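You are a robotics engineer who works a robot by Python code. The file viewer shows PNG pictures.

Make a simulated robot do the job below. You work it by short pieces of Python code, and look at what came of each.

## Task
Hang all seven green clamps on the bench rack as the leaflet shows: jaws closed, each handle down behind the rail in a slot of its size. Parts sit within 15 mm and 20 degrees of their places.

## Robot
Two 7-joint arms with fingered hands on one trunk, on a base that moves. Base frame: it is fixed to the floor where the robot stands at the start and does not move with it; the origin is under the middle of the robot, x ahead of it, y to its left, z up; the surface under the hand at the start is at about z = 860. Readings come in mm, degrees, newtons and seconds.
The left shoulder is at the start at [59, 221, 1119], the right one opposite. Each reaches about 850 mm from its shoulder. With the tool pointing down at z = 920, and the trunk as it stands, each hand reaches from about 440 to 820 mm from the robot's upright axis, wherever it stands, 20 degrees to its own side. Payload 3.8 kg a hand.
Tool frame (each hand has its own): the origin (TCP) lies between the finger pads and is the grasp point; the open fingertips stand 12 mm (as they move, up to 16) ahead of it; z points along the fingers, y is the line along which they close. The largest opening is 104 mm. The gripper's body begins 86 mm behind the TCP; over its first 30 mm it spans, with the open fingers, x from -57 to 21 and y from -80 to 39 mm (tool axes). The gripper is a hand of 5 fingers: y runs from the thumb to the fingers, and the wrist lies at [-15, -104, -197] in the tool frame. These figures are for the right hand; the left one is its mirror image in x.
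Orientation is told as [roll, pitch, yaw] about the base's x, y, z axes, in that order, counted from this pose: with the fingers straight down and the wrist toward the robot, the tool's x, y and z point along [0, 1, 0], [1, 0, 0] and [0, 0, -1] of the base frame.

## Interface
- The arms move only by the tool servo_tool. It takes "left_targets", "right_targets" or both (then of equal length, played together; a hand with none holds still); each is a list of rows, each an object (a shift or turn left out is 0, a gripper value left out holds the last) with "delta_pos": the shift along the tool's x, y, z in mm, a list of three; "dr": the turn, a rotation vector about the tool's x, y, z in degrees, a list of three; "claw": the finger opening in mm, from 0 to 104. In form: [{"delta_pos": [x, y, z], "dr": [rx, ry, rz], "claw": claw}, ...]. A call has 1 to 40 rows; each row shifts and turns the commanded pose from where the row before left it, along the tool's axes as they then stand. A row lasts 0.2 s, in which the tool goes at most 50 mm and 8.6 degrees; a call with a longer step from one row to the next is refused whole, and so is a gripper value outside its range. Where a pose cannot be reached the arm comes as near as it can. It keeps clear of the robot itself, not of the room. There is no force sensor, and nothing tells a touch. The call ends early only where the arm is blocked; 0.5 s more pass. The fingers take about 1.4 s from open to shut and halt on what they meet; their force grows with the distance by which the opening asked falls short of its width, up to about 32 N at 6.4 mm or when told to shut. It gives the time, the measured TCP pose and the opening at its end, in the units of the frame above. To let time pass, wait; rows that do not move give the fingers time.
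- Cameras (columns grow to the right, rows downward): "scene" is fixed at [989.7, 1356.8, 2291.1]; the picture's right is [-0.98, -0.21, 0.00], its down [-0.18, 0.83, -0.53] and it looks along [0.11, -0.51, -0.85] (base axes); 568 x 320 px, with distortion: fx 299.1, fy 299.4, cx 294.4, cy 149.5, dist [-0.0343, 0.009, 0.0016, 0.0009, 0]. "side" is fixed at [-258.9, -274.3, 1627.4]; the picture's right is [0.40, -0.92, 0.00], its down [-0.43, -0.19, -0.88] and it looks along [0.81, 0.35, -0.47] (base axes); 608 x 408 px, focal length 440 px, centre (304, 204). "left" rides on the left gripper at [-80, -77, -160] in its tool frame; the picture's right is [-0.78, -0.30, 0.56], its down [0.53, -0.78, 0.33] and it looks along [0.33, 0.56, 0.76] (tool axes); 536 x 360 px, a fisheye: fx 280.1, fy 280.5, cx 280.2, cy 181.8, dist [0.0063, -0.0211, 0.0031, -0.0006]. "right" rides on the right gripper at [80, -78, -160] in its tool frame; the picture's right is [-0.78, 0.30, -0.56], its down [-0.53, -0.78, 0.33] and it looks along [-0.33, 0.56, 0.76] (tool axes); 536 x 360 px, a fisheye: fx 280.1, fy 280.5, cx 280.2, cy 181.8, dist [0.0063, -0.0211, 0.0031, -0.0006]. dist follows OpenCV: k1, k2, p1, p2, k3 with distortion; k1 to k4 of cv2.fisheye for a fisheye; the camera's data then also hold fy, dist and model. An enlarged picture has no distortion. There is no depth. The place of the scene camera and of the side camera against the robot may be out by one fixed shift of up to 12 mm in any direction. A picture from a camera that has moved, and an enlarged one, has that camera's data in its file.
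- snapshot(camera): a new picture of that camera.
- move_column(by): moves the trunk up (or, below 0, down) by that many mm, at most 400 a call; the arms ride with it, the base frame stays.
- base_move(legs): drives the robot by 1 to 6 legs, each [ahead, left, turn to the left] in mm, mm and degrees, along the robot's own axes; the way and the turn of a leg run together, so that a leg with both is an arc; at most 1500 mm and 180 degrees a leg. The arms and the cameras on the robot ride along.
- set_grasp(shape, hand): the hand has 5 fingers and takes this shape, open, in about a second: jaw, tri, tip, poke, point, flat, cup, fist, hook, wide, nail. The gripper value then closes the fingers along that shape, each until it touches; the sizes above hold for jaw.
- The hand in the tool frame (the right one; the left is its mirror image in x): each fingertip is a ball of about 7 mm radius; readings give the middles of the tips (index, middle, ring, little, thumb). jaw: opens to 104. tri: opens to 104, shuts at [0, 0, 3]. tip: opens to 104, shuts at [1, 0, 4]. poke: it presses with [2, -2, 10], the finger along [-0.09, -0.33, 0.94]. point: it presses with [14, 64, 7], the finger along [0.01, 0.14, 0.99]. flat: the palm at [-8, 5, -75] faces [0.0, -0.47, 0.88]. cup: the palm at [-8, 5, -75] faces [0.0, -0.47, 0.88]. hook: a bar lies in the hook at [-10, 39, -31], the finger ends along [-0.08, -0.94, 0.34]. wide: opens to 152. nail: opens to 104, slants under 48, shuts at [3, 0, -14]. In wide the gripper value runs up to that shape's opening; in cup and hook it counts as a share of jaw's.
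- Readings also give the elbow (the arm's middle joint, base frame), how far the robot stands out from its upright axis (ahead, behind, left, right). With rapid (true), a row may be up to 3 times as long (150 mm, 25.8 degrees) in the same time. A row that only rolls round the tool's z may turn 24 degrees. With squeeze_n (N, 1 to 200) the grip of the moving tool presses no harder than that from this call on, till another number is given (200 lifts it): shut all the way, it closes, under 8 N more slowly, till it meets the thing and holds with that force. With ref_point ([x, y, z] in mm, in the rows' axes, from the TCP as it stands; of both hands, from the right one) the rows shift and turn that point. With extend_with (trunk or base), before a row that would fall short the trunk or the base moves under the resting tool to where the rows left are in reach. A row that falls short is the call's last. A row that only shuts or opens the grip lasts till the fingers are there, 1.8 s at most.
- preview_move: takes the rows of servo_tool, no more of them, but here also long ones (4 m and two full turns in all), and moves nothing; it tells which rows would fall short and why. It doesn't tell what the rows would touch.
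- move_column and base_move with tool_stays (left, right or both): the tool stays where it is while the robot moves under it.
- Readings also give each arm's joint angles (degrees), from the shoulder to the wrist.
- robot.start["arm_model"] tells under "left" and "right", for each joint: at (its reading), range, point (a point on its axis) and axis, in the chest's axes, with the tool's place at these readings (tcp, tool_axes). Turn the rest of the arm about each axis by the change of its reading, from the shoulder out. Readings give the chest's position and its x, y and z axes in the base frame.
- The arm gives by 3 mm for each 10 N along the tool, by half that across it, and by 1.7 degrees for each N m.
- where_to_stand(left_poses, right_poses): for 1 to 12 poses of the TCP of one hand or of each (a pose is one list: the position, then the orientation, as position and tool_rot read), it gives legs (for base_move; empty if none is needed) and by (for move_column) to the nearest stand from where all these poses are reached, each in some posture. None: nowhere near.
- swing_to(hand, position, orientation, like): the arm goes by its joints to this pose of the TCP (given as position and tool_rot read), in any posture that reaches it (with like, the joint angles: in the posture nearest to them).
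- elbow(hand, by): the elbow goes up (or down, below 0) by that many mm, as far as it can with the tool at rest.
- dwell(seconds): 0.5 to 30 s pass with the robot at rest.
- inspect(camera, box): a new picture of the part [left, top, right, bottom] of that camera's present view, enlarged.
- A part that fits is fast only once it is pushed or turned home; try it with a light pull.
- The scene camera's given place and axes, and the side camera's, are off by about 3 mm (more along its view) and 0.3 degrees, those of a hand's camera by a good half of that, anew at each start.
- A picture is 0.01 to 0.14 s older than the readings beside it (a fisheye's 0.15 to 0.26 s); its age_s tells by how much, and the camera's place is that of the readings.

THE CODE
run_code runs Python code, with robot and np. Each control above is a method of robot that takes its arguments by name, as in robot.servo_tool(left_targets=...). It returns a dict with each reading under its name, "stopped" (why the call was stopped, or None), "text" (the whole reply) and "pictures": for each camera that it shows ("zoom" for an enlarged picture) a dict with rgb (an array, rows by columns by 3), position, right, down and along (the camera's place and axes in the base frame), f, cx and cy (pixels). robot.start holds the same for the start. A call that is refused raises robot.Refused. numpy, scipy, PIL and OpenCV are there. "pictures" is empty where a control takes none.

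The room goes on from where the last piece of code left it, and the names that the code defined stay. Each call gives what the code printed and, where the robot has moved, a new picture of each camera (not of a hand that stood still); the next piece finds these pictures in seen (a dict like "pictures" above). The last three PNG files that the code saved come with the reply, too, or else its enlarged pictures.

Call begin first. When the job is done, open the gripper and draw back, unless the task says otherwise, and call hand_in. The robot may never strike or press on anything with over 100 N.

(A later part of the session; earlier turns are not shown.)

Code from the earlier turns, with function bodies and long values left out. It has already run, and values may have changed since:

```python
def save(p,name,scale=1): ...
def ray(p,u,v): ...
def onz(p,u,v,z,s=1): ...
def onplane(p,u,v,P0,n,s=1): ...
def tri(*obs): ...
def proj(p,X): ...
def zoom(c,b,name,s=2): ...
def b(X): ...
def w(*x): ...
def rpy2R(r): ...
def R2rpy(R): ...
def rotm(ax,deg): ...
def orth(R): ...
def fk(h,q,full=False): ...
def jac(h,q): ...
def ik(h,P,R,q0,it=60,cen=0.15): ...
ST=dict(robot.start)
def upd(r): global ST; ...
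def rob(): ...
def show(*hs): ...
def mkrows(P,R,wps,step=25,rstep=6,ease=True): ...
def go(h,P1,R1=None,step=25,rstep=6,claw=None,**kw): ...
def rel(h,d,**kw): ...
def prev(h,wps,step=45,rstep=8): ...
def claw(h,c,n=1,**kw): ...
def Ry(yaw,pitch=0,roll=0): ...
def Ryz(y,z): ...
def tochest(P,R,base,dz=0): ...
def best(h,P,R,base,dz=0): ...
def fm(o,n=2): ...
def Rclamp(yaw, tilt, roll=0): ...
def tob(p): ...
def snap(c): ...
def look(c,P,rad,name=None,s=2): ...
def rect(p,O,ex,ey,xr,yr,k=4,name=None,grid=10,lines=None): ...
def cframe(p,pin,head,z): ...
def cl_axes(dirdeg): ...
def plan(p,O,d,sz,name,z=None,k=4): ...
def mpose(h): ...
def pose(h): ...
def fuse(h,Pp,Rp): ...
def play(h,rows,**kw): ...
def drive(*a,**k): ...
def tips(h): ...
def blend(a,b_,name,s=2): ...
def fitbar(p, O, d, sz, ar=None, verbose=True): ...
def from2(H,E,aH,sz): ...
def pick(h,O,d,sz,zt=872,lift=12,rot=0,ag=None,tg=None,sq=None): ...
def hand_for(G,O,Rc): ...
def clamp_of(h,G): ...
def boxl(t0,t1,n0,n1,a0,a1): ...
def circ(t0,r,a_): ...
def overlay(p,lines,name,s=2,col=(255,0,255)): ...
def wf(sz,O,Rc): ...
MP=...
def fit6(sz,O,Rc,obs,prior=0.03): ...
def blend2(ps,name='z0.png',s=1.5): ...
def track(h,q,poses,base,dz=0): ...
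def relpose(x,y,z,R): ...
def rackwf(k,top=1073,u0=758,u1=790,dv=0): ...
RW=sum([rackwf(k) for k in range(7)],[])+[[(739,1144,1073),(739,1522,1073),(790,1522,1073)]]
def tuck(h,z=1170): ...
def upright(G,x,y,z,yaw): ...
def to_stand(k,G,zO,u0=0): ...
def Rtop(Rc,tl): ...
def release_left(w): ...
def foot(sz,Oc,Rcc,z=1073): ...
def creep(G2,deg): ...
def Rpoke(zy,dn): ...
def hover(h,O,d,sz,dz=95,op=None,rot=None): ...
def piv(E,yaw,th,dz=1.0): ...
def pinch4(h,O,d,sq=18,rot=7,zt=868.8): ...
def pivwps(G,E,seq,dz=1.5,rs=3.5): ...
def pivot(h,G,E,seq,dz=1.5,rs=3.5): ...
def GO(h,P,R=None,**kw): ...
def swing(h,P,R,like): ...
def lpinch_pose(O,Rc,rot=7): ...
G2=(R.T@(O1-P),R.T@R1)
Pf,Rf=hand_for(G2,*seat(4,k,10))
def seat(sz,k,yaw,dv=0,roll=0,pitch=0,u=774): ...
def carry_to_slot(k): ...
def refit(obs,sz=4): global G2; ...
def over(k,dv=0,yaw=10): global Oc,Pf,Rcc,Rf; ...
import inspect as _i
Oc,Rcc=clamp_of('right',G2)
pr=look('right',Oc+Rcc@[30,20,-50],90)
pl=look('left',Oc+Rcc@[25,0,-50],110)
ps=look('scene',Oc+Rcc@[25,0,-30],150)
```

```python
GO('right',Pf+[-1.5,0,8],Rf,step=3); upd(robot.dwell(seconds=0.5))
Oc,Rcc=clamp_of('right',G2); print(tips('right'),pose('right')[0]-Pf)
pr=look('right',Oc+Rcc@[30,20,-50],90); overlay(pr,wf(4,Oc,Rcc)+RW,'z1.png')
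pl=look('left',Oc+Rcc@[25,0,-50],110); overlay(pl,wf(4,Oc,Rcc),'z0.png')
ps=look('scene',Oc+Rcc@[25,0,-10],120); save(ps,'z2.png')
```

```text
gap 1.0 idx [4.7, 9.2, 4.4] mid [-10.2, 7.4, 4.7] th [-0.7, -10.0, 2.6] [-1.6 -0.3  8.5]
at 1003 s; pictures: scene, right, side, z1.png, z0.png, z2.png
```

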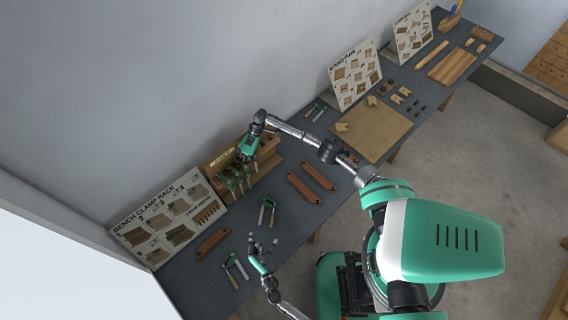

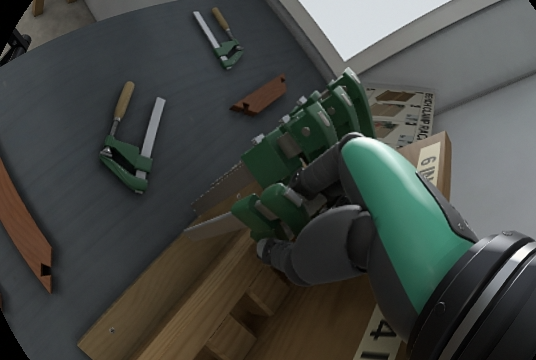

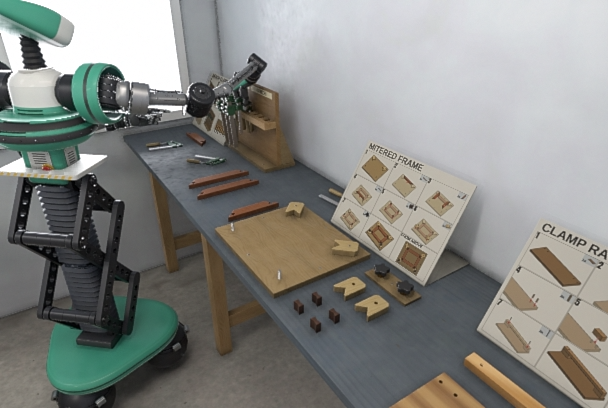

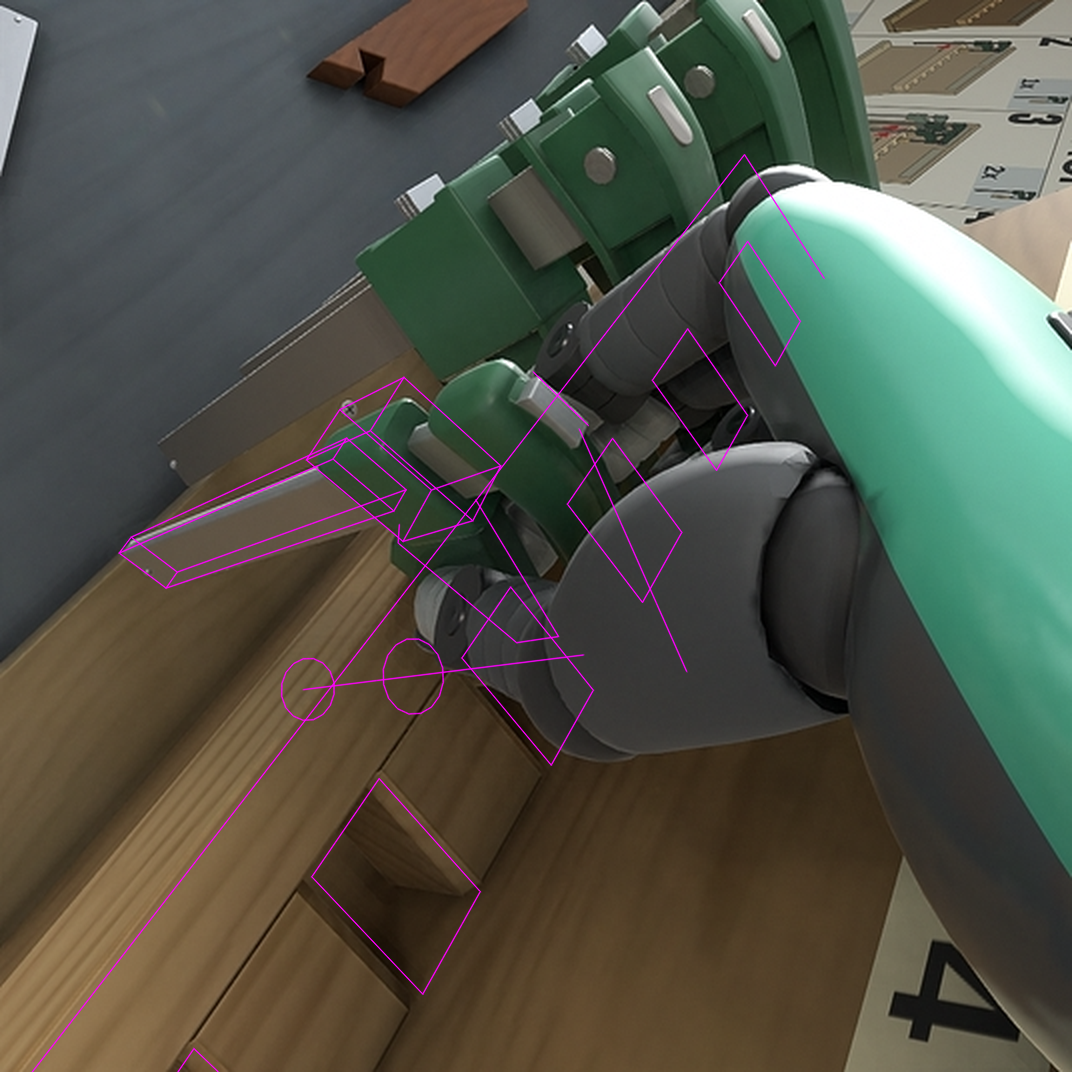

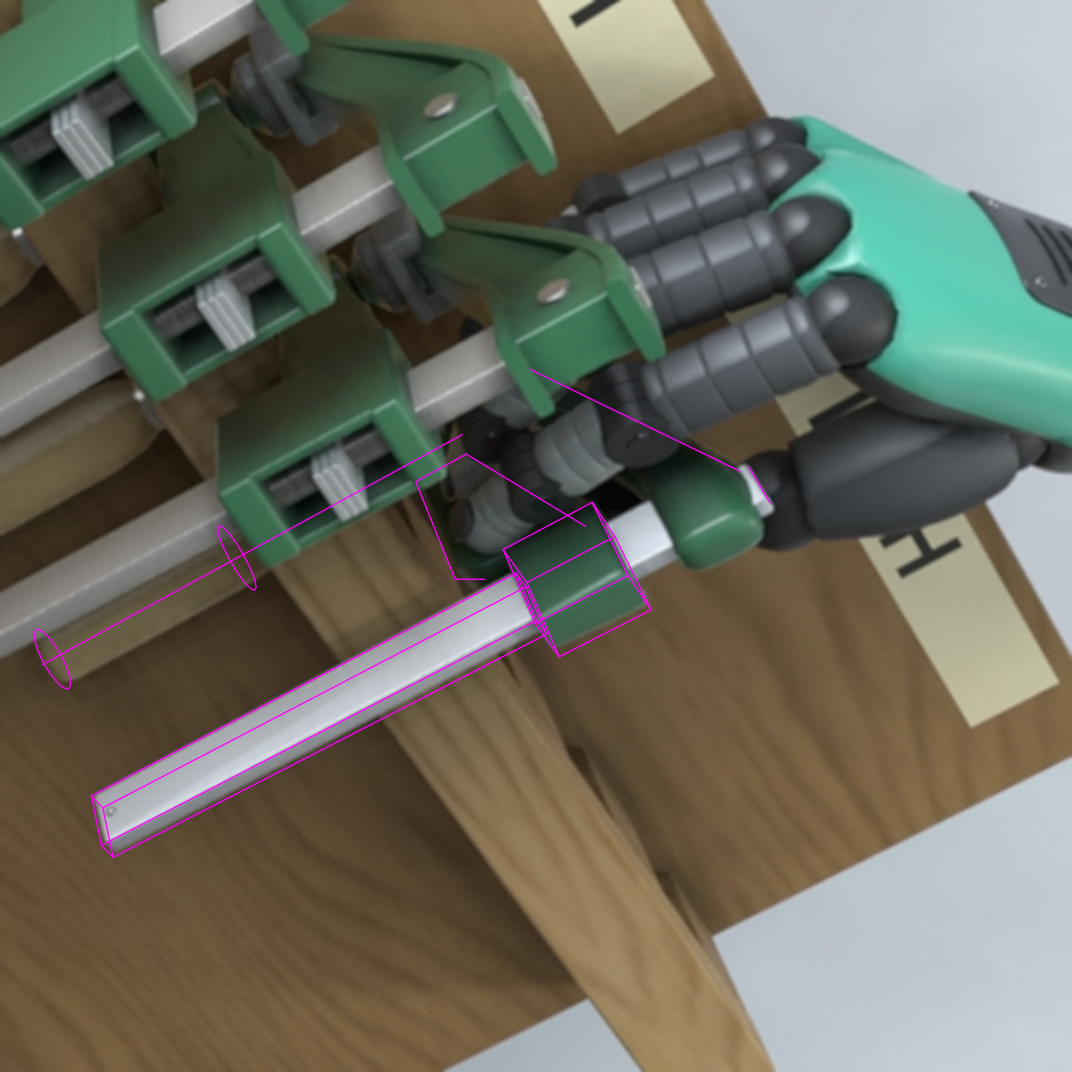

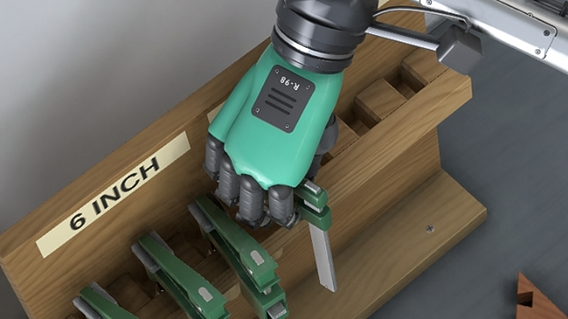

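```python
GO('right',Pf+[-1.5,0,-2],Rf,step=2); upd(robot.dwell(seconds=0.5))
print(tips('right'),pose('right')[0]-Pf)
Oc,Rcc=clamp_of('right',G2)
pl=look('left',Oc+Rcc@[25,0,-50],110); overlay(pl,wf(4,Oc,Rcc),'z2.png')
claw('right',10,n=3); print(tips('right')); claw('right',15,n=3); print(tips('right'))
pr=look('right',Oc+Rcc@[30,20,-50],90); overlay(pr,wf(4,Oc,Rcc)+RW,'z1.png')
pl=look('left',Oc+Rcc@[25,0,-50],110); overlay(pl,wf(4,Oc,Rcc),'z0.png')
```

```text
gap 0.8 idx [4.7, 9.2, 4.4] mid [-10.2, 7.4, 4.7] th [-0.7, -10.0, 2.6] [-1.3 -0.2 -1.4]
gap 9.9 idx [3.9, 13.3, 4.2] mid [-11.1, 11.9, 3.9] th [-1.1, -15.7, 3.3]
gap 13.2 idx [5.1, 15.5, 3.4] mid [-10.9, 13.6, 4.4] th [-1.3, -15.8, 3.1]
at 1007 s; pictures: scene, right, side, z2.png, z1.png, z0.png
```

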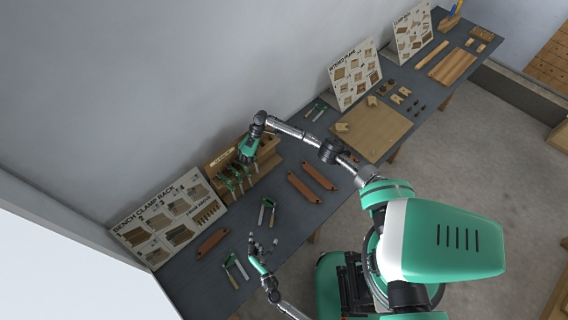

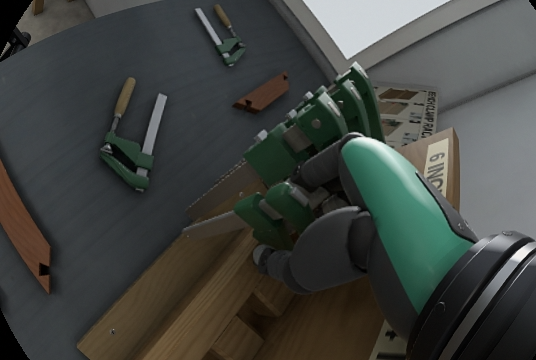

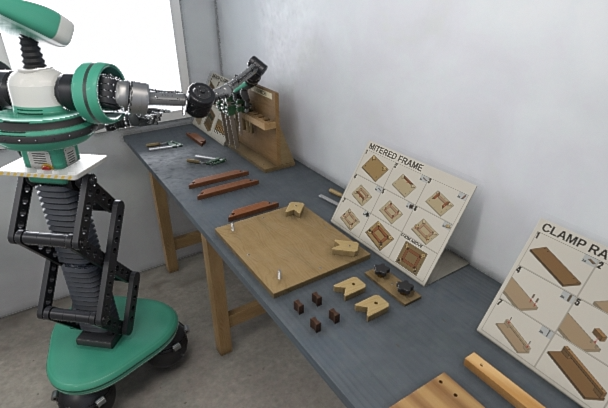

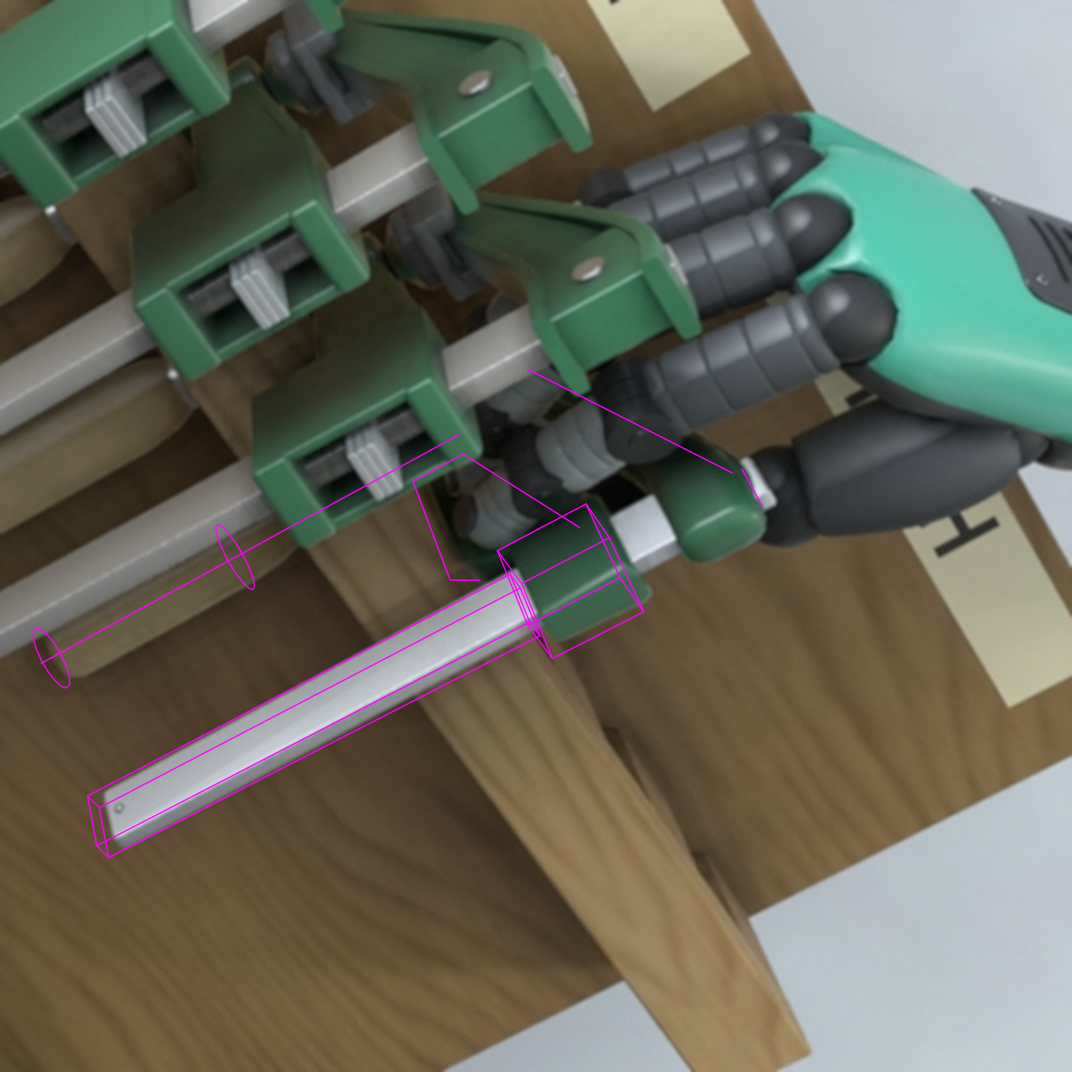

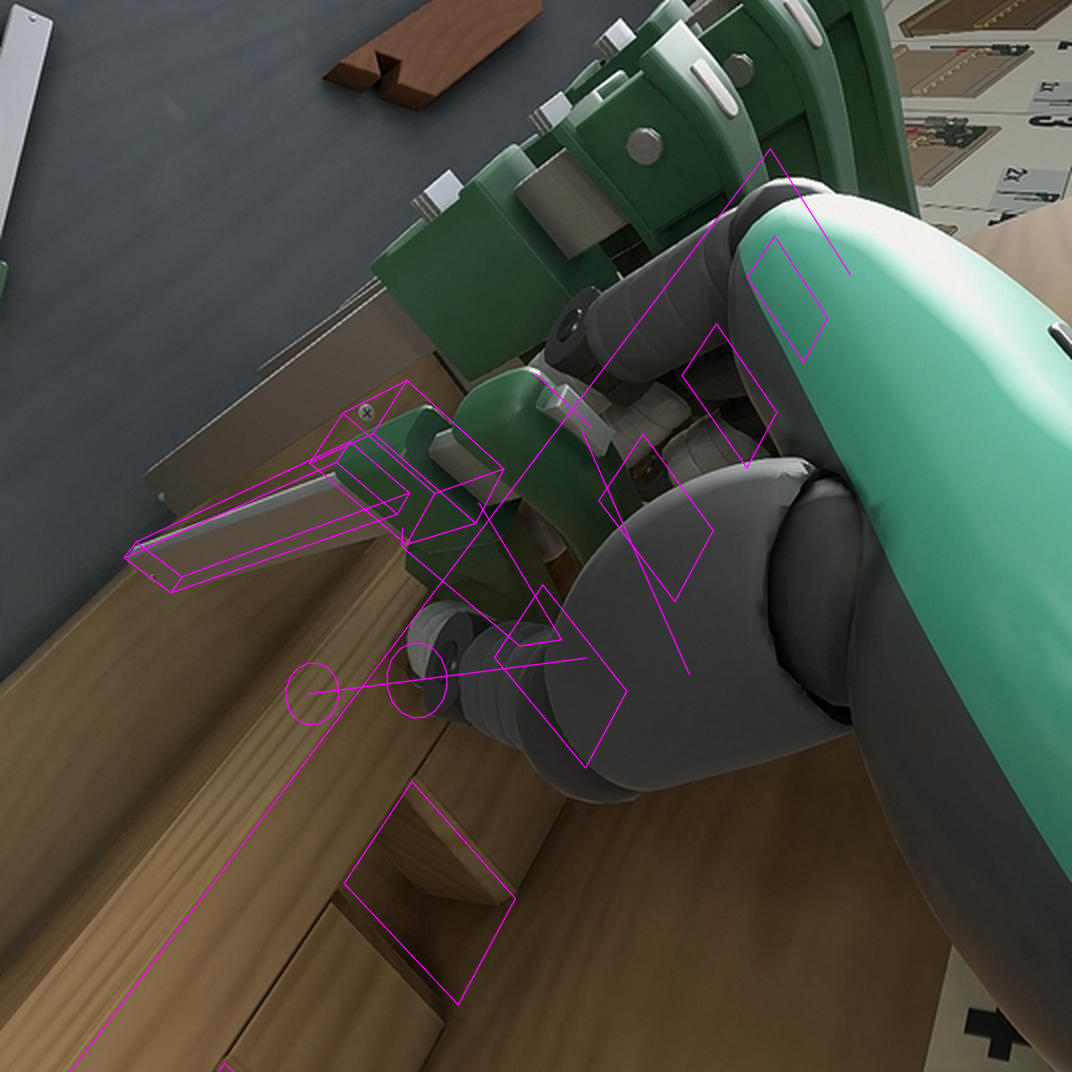

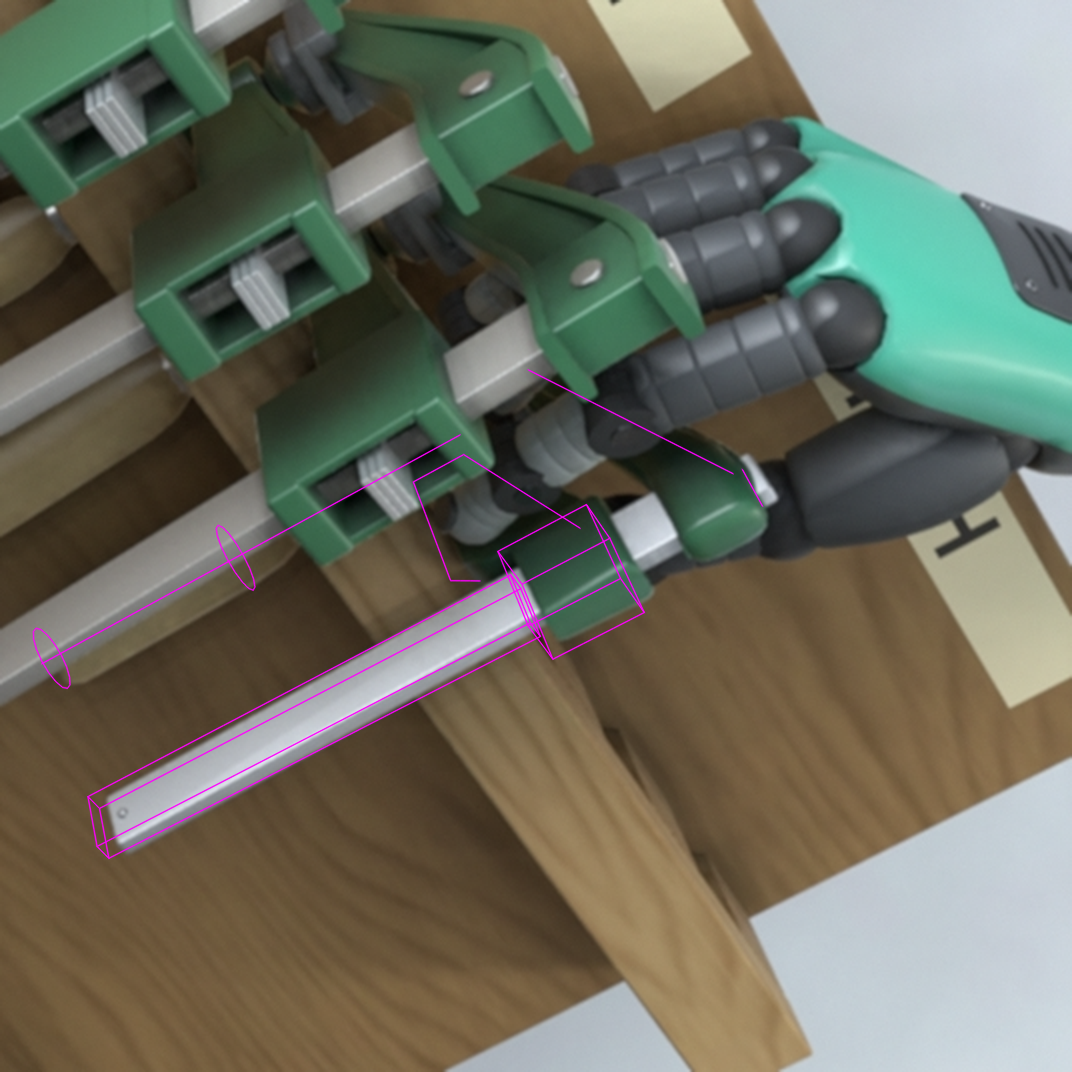

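```python
P,R=pose('right'); z=R[:,2]
GO('right',P-15*z,R,step=2.5); upd(robot.dwell(seconds=0.5)); print(tips('right'))
pl=look('left',Oc+Rcc@[25,0,-50],110); overlay(pl,wf(4,Oc,Rcc),'z2.png')
GO('right',P-32*z,R,step=2.5); upd(robot.dwell(seconds=0.5)); print(tips('right'))
pr=look('right',Oc+Rcc@[30,20,-50],90); overlay(pr,wf(4,Oc,Rcc)+RW,'z1.png')
pl=look('left',Oc+Rcc@[25,0,-50],110); overlay(pl,wf(4,Oc,Rcc),'z0.png')
```

```text
gap 13.4 idx [6.4, 14.8, 3.7] mid [-11.2, 14.9, 3.7] th [-1.3, -15.8, 3.1]
gap 12.9 idx [6.4, 14.8, 3.7] mid [-11.0, 13.9, 4.2] th [-1.3, -15.8, 3.1]
at 1013 s; pictures: scene, right, side, z2.png, z1.png, z0.png
```

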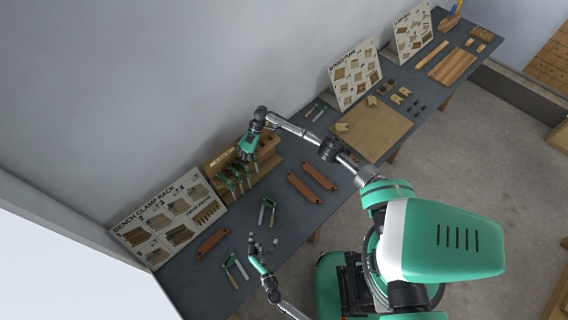

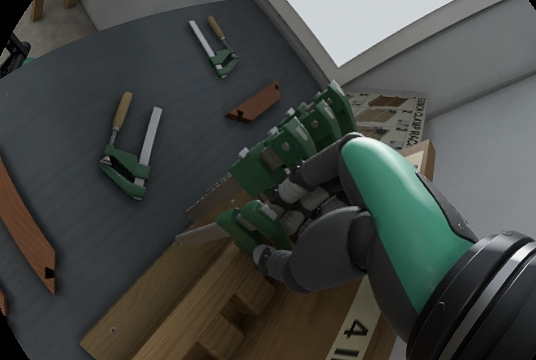

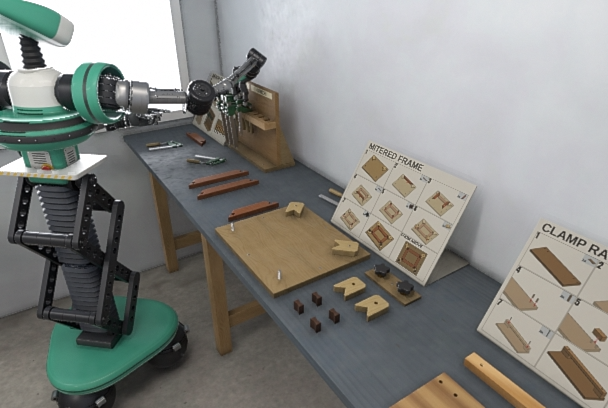

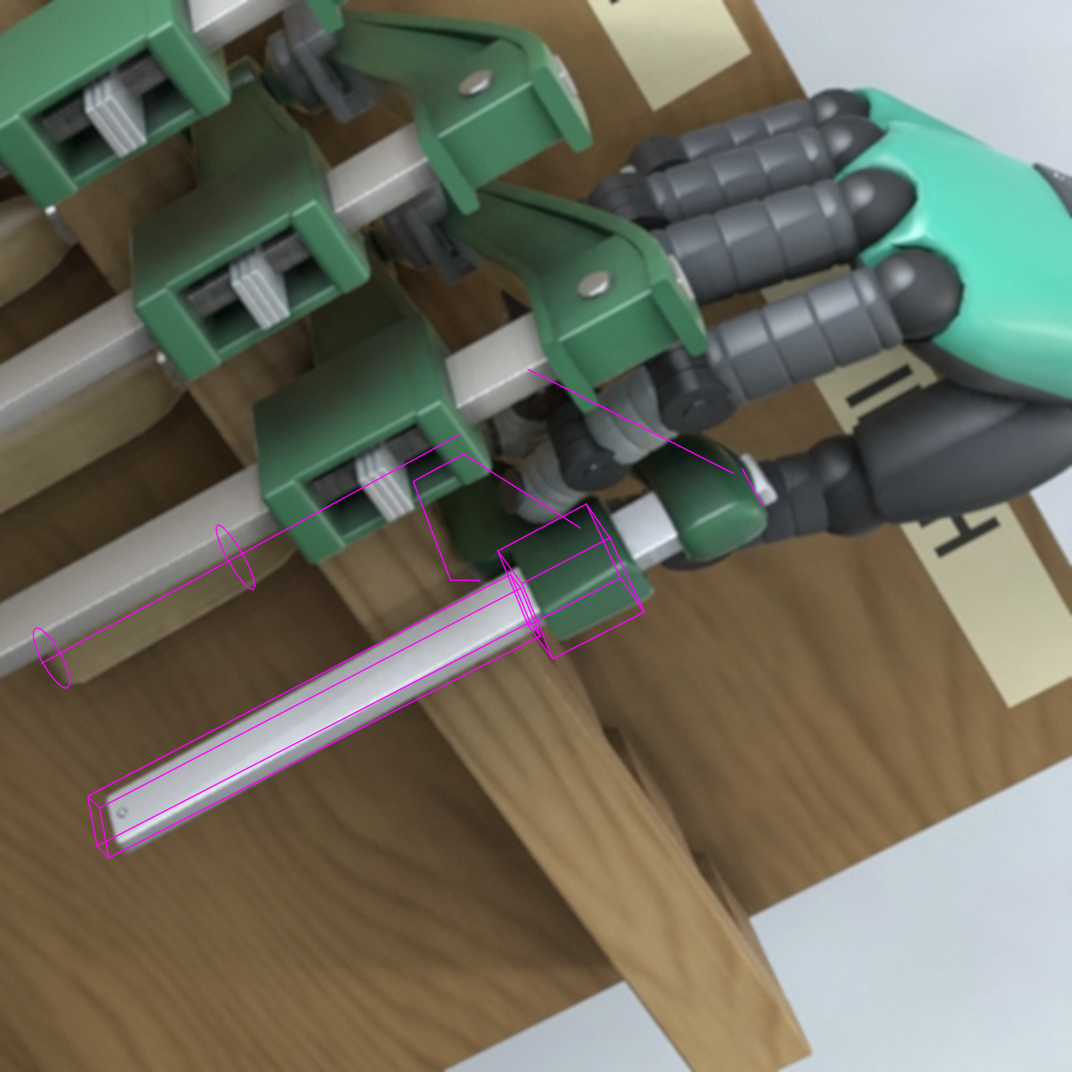

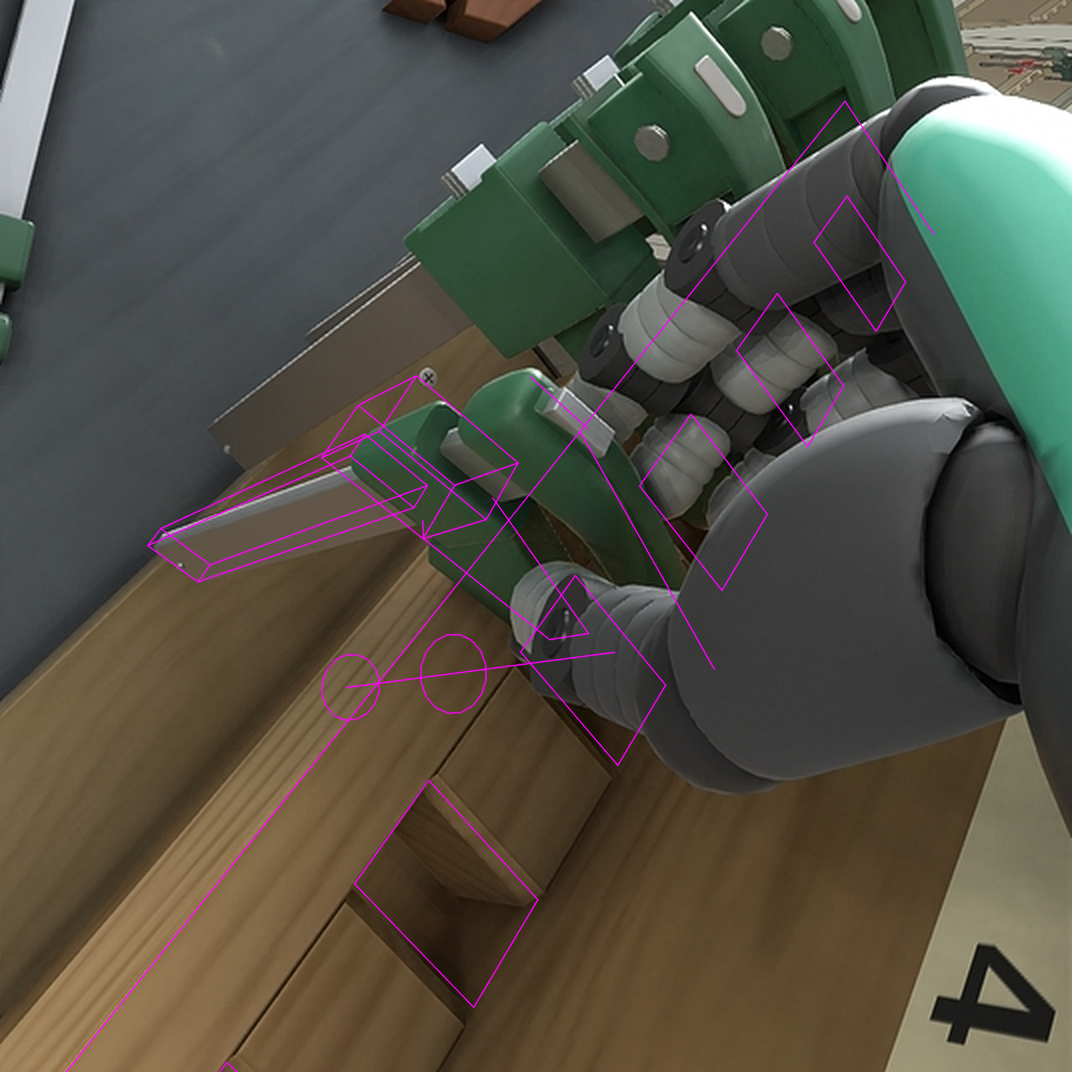

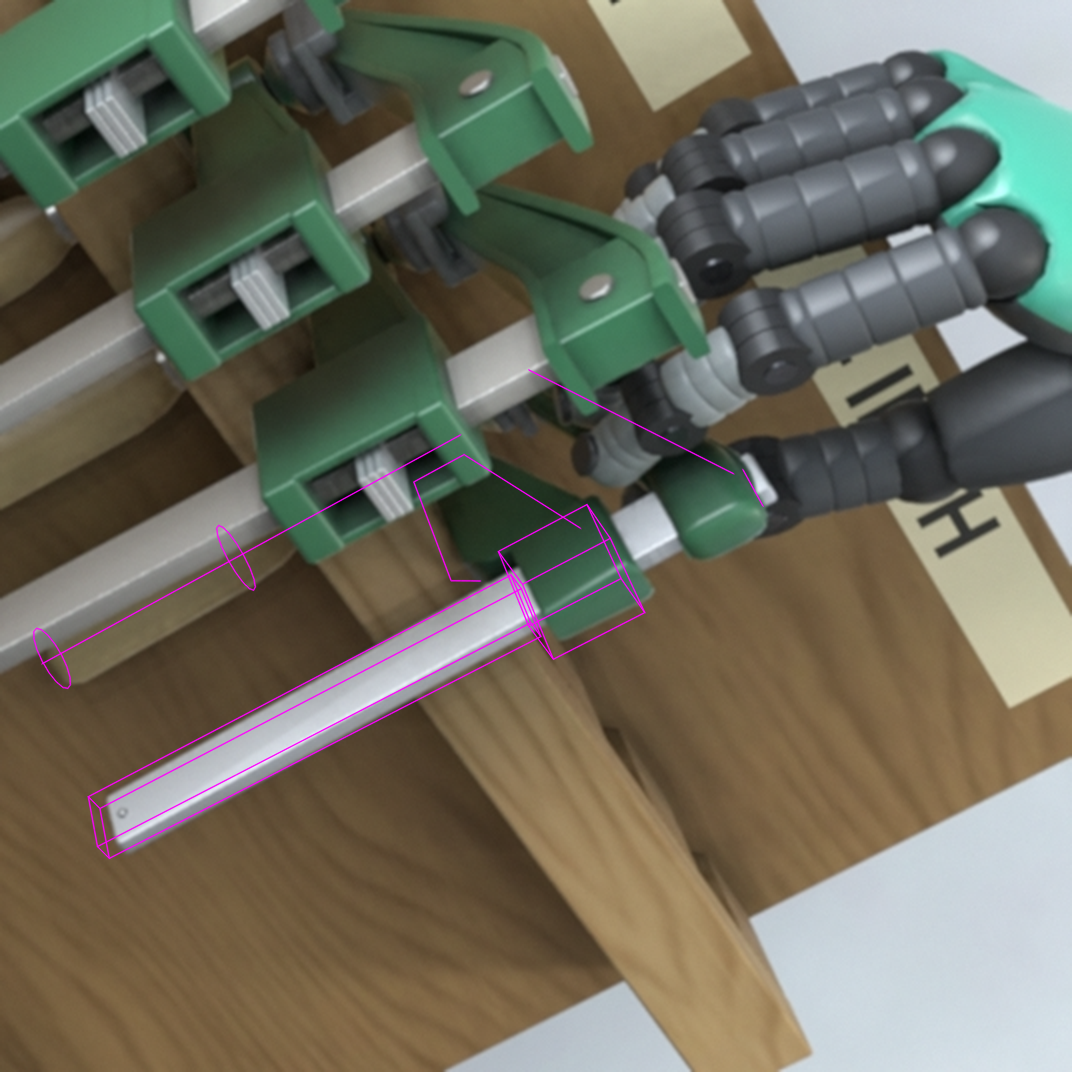

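```python
GO('right',P-50*z,R,step=3); GO('right',P-75*z,R,step=6); GO('right',P-75*z+[-60,-30,10],R,step=12); upd(robot.dwell(seconds=0.5)); print(tips('right'))
pr=look('right',Oc+Rcc@[20,25,-70],115); overlay(pr,wf(4,Oc,Rcc)+RW,'z1.png')
pl=look('left',Oc+Rcc@[25,25,-85],135); overlay(pl,wf(4,Oc,Rcc),'z0.png')
ps=look('scene',[740,1380,1100],150); save(ps,'z2.png'); print(MP)
```

```text
gap 13.0 idx [6.4, 14.8, 3.7] mid [-11.0, 13.9, 4.2] th [-1.3, -15.8, 3.1]
{6: {'riv-': (0, -7, -11.5), 'riv+': (0, 7, -11.5), 'pin-': (0, -3.5, -238), 'pin+': (0, 3.5, -238), 'top': (0, 0, 2), 'bil-': (20.5, -10, -85), 'bil+': (20.5, 10, -85), 'bol-': (-16, -10, -85), 'bol+': (-16, 10, -85), 'biu-': (20.5, -10, -45), 'bou-': (-16, -10, -45), 'hend': (71, 0, -186), 'fer': (71, 0, -106), 'tab': (-20, 0, -63), 'tip': (82, 0, -33), 'hc': (71, 0, -181), 'pad': (72, 0, -40)}, 4: {'pin-': (0, -3, -154), 'pin+': (0, 3, -154), 'top': (0, 0, 0), 'hend': (57.5, 0, -164), 'fer': (57.5, 0, -95.5), 'pad': (57.5, 0, -39), 'hc': (57.5, 0, -160)}}
at 1019 s; pictures: scene, right, side, z1.png, z0.png, z2.png
```

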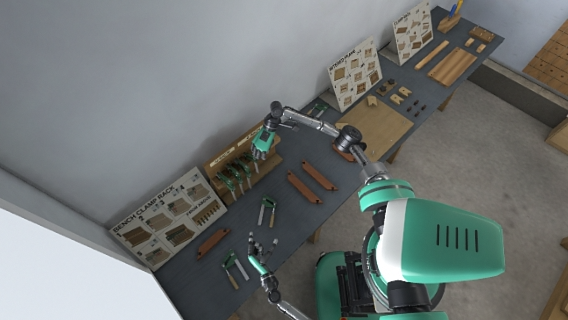

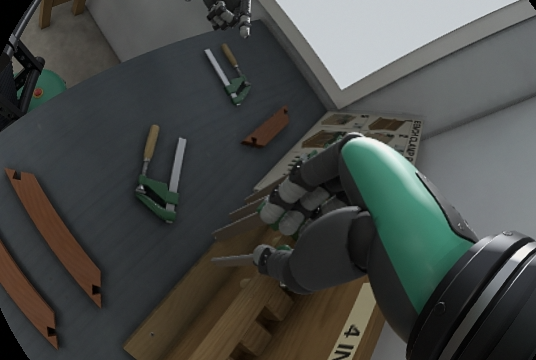

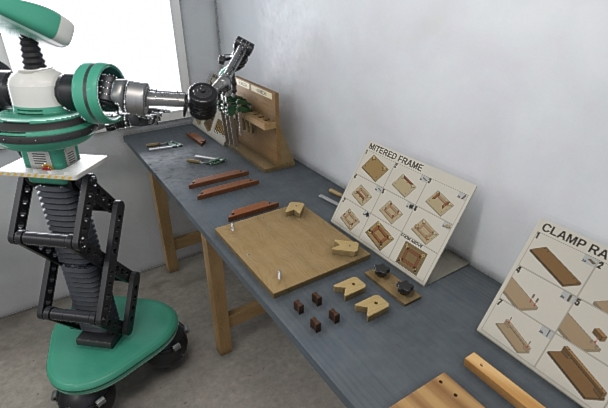

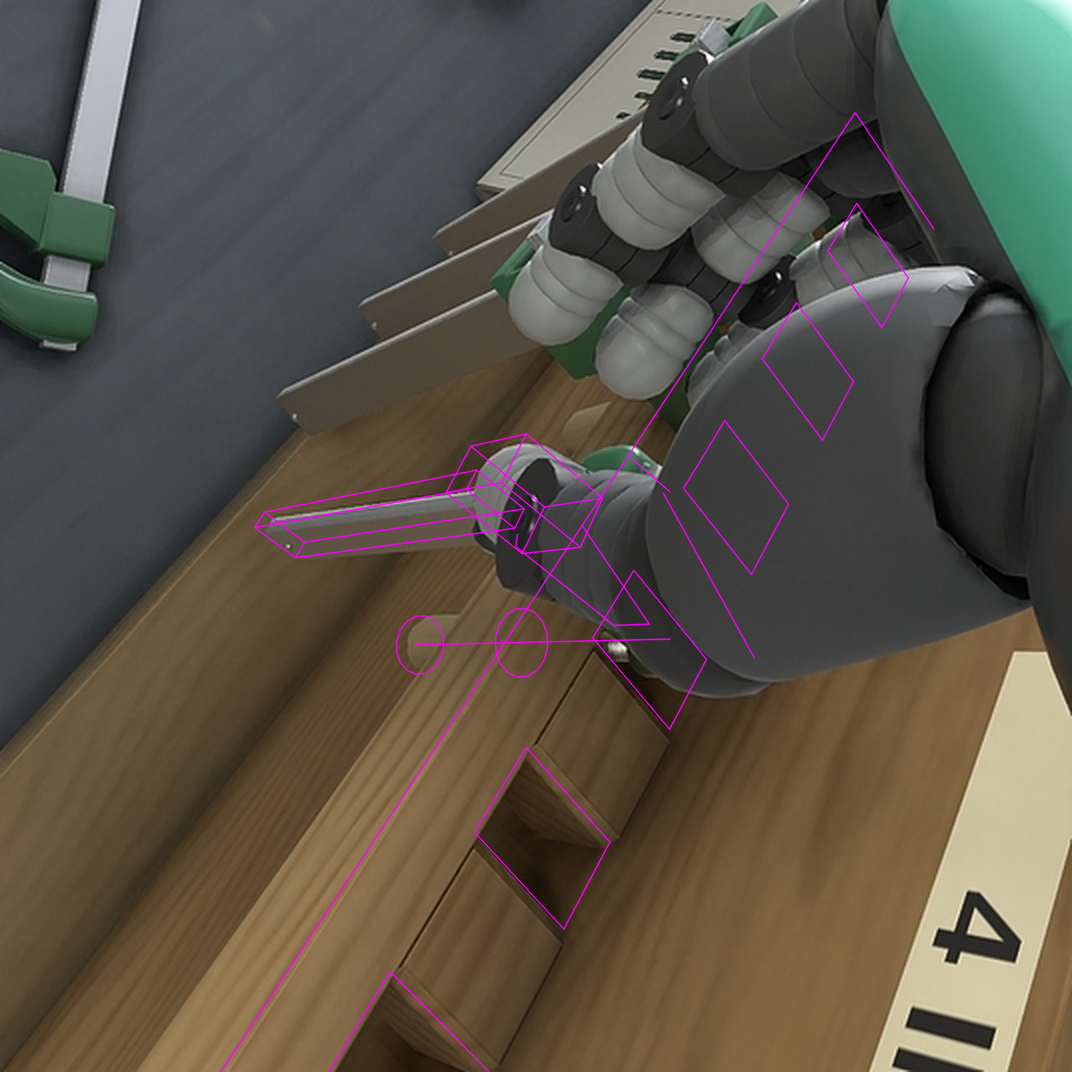

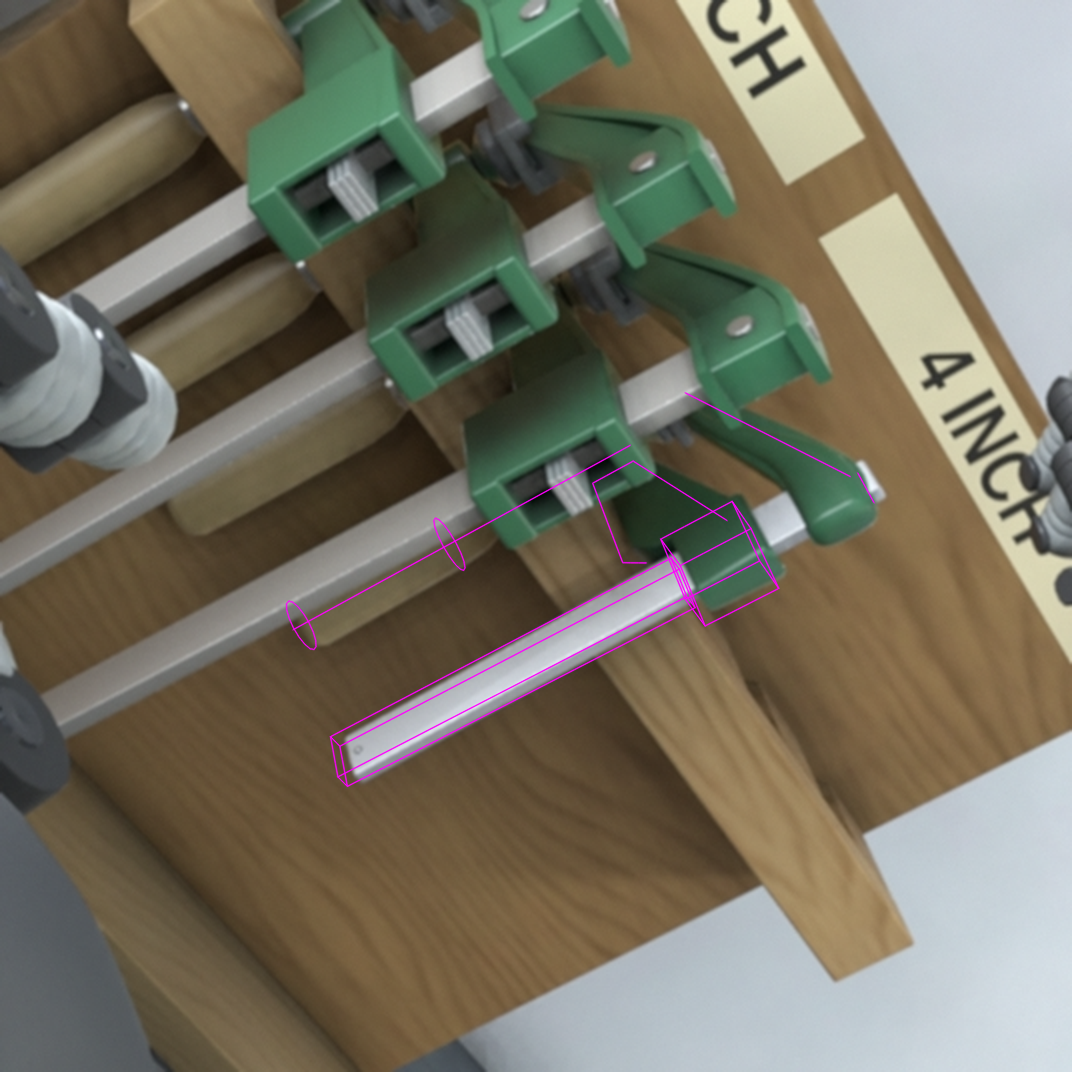

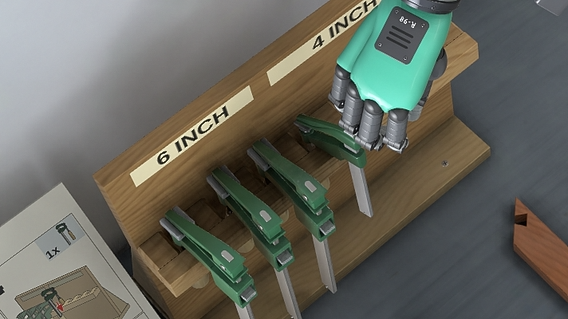

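```python
GO('right',[590,1250,1200],Rf,step=20)
Rp=Rpoke(50,15)
P,R=pose('right'); rows=mkrows(P,R,[(np.array([590,1240,1130.]),Rp)],20,6)
print(robot.preview_move(right_targets=rows)['text'][:300])
play('right',rows); upd(robot.set_grasp(shape='poke',hand='right')); upd(robot.dwell(seconds=0.5)); show()
pr=look('right',[725,1355,1060],135); save(pr,'z1.png',2) if 's' in _i.signature(save).parameters else None
overlay(pr,wf(4,Oc,Rcc)+RW,'z1.png')
pl=look('left',[725,1365,1050],150); overlay(pl,[],'z0.png')
```

```text
every row is in reach
right fingertips at the last pose, as now bent (base frame): [[1169.0, 731.0, 1123.0], [1174.0, 731.0, 1140.0], [1175.0, 733.0, 1156.0], [1166.0, 732.0, 1174.0], [1179.0, 702.0, 1130.0]]
t 1026.0 robot [  -2.7 1263.1   48. ] chest [ -15.6 1246.9 1276.9] travel [-349.0, 107.0] out [548.0, 384.0, 331.0, 626.0]
left [ 429.7 1523.1 1069.7] rpy [-94.9  -0.   30.1] gap 93.5 q [ 28.  11. -39.  82. 112. -34.   8.] elbow [ -77. 1558. 1026.]
right [ 590.1 1239.9 1130. ] rpy [-75.    0.1 140.1] gap 0.1 q [ 119.  129. -116.  112.  146.  -54. -159.] elbow [ 266.  866. 1188.]
at 1026 s; pictures: scene, right, side, z1.png, z0.png
```

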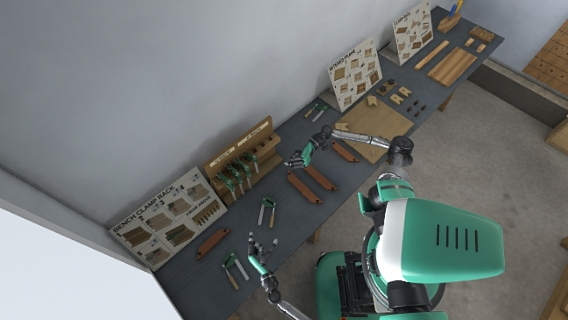

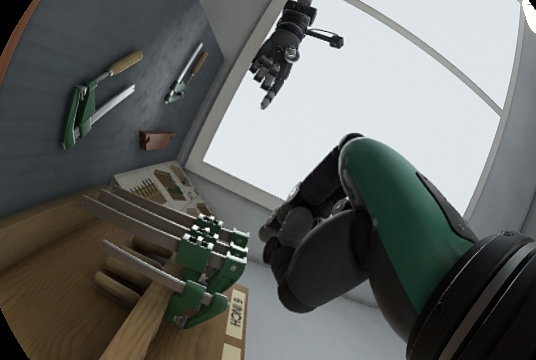

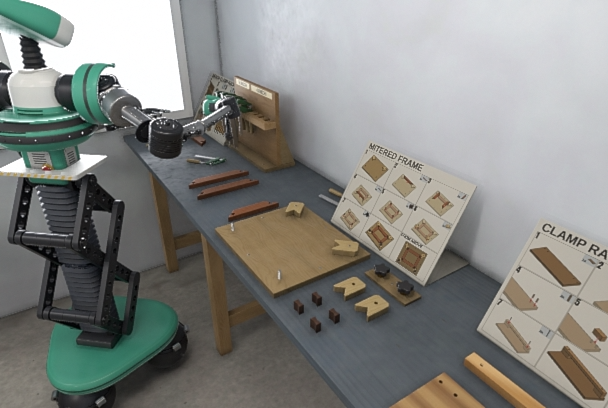

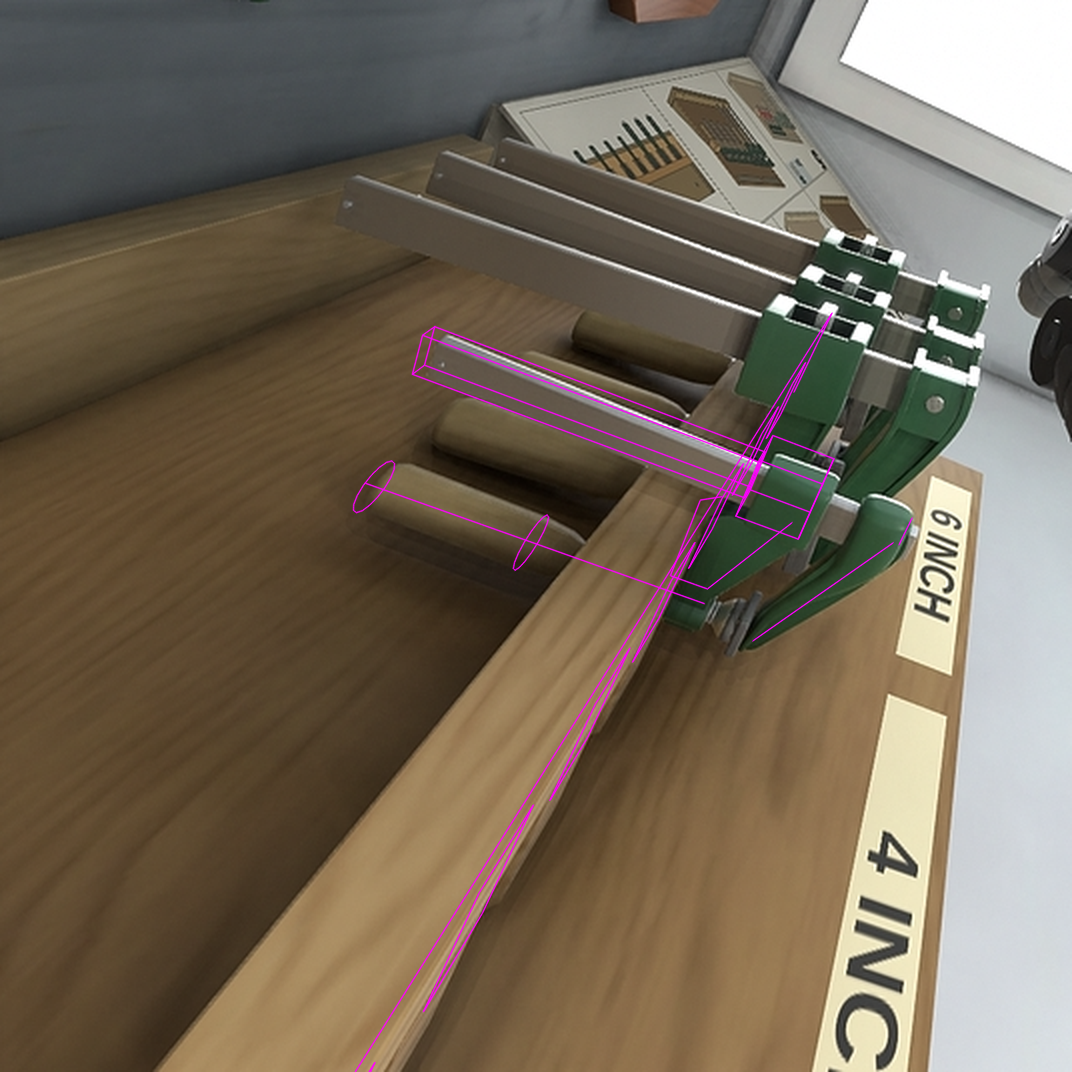

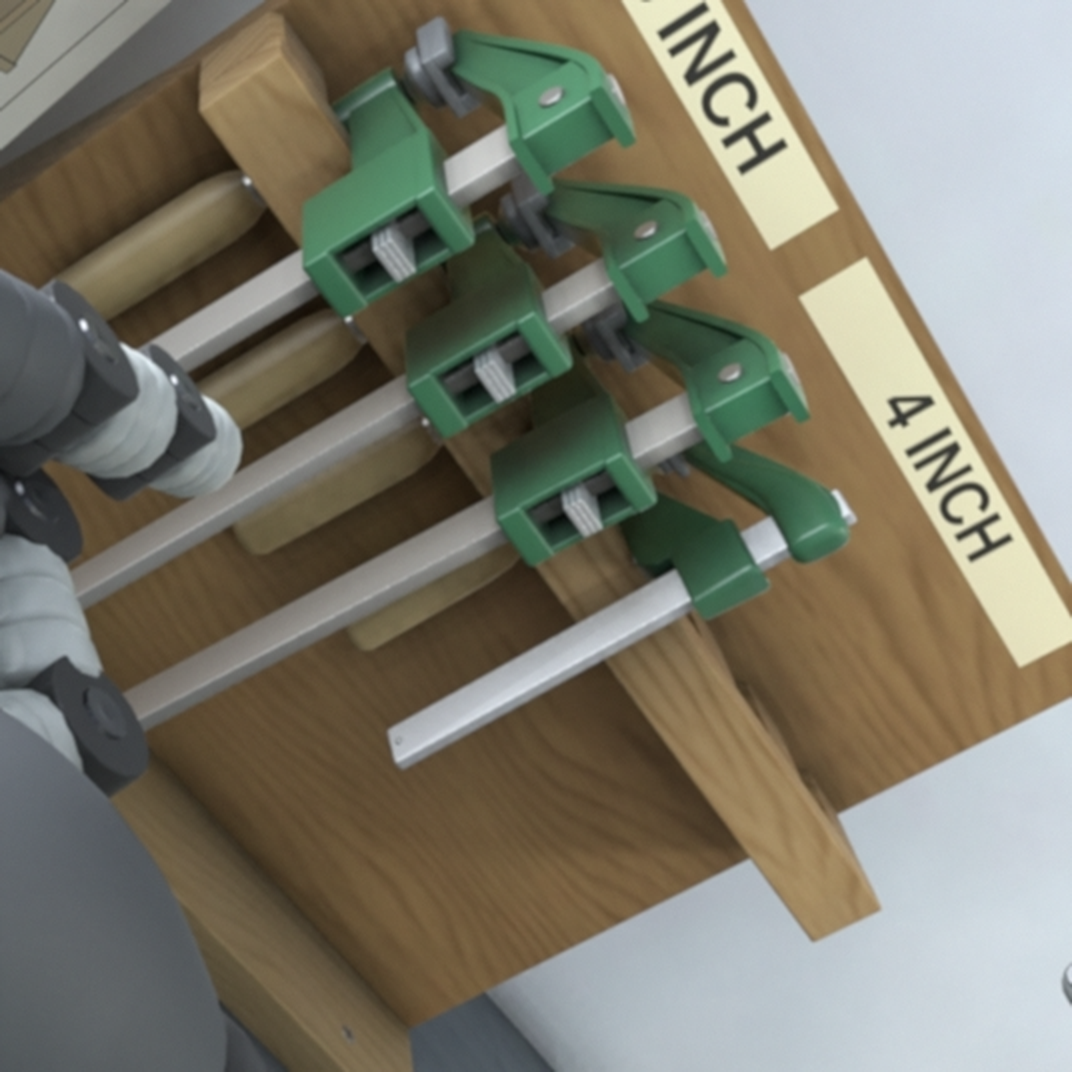

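```python
O4,R4=fit6(4,Oc,Rcc,[(pr,'top',914,533),(pr,'pin-',442,365),(pr,'pad',741,624),(pr,'hc',385,490),(pl,'top',845,505),(pl,'pin+',398,740),(pl,'hc',365,632)],prior=0.02)
OA,RA=fit6(6,np.array([697,1380,1142.]),np.eye(3),[(pr,'riv-',934,404),(pr,'pin-',346,204),(pr,'tab',826,308),(pr,'hc',446,427),(pl,'riv+',731,372),(pl,'top',791,372),(pl,'tab',590,520),(pl,'hc',252,532),(pl,'fer',430,432)],prior=0.02)
print(O4+R4@[57.5,0,-64], OA+RA@[71,0,-72], ST['right_fingertips'][0])
overlay(pr,wf(4,O4,R4)+wf(6,OA,RA),'z1.png'); overlay(pl,wf(4,O4,R4)+wf(6,OA,RA),'z0.png')
```

```text
O [ 710.5 1321.6 1137.5] rpy [-0.4 -1.1  8.3] res [0.7 1.  0.8 0.8 0.3 0.5 0.1]
O [ 692.3 1381.6 1141.5] rpy [ 0.4 -5.  -1. ] res [1.  1.6 0.3 1.7 0.8 0.6 1.9 0.2 3.6]
[ 768.7 1329.6 1074.6] [ 769.3 1380.8 1076. ] [3.3, -0.9, 2.5]
at 1026 s; pictures: z1.png, z0.png
```

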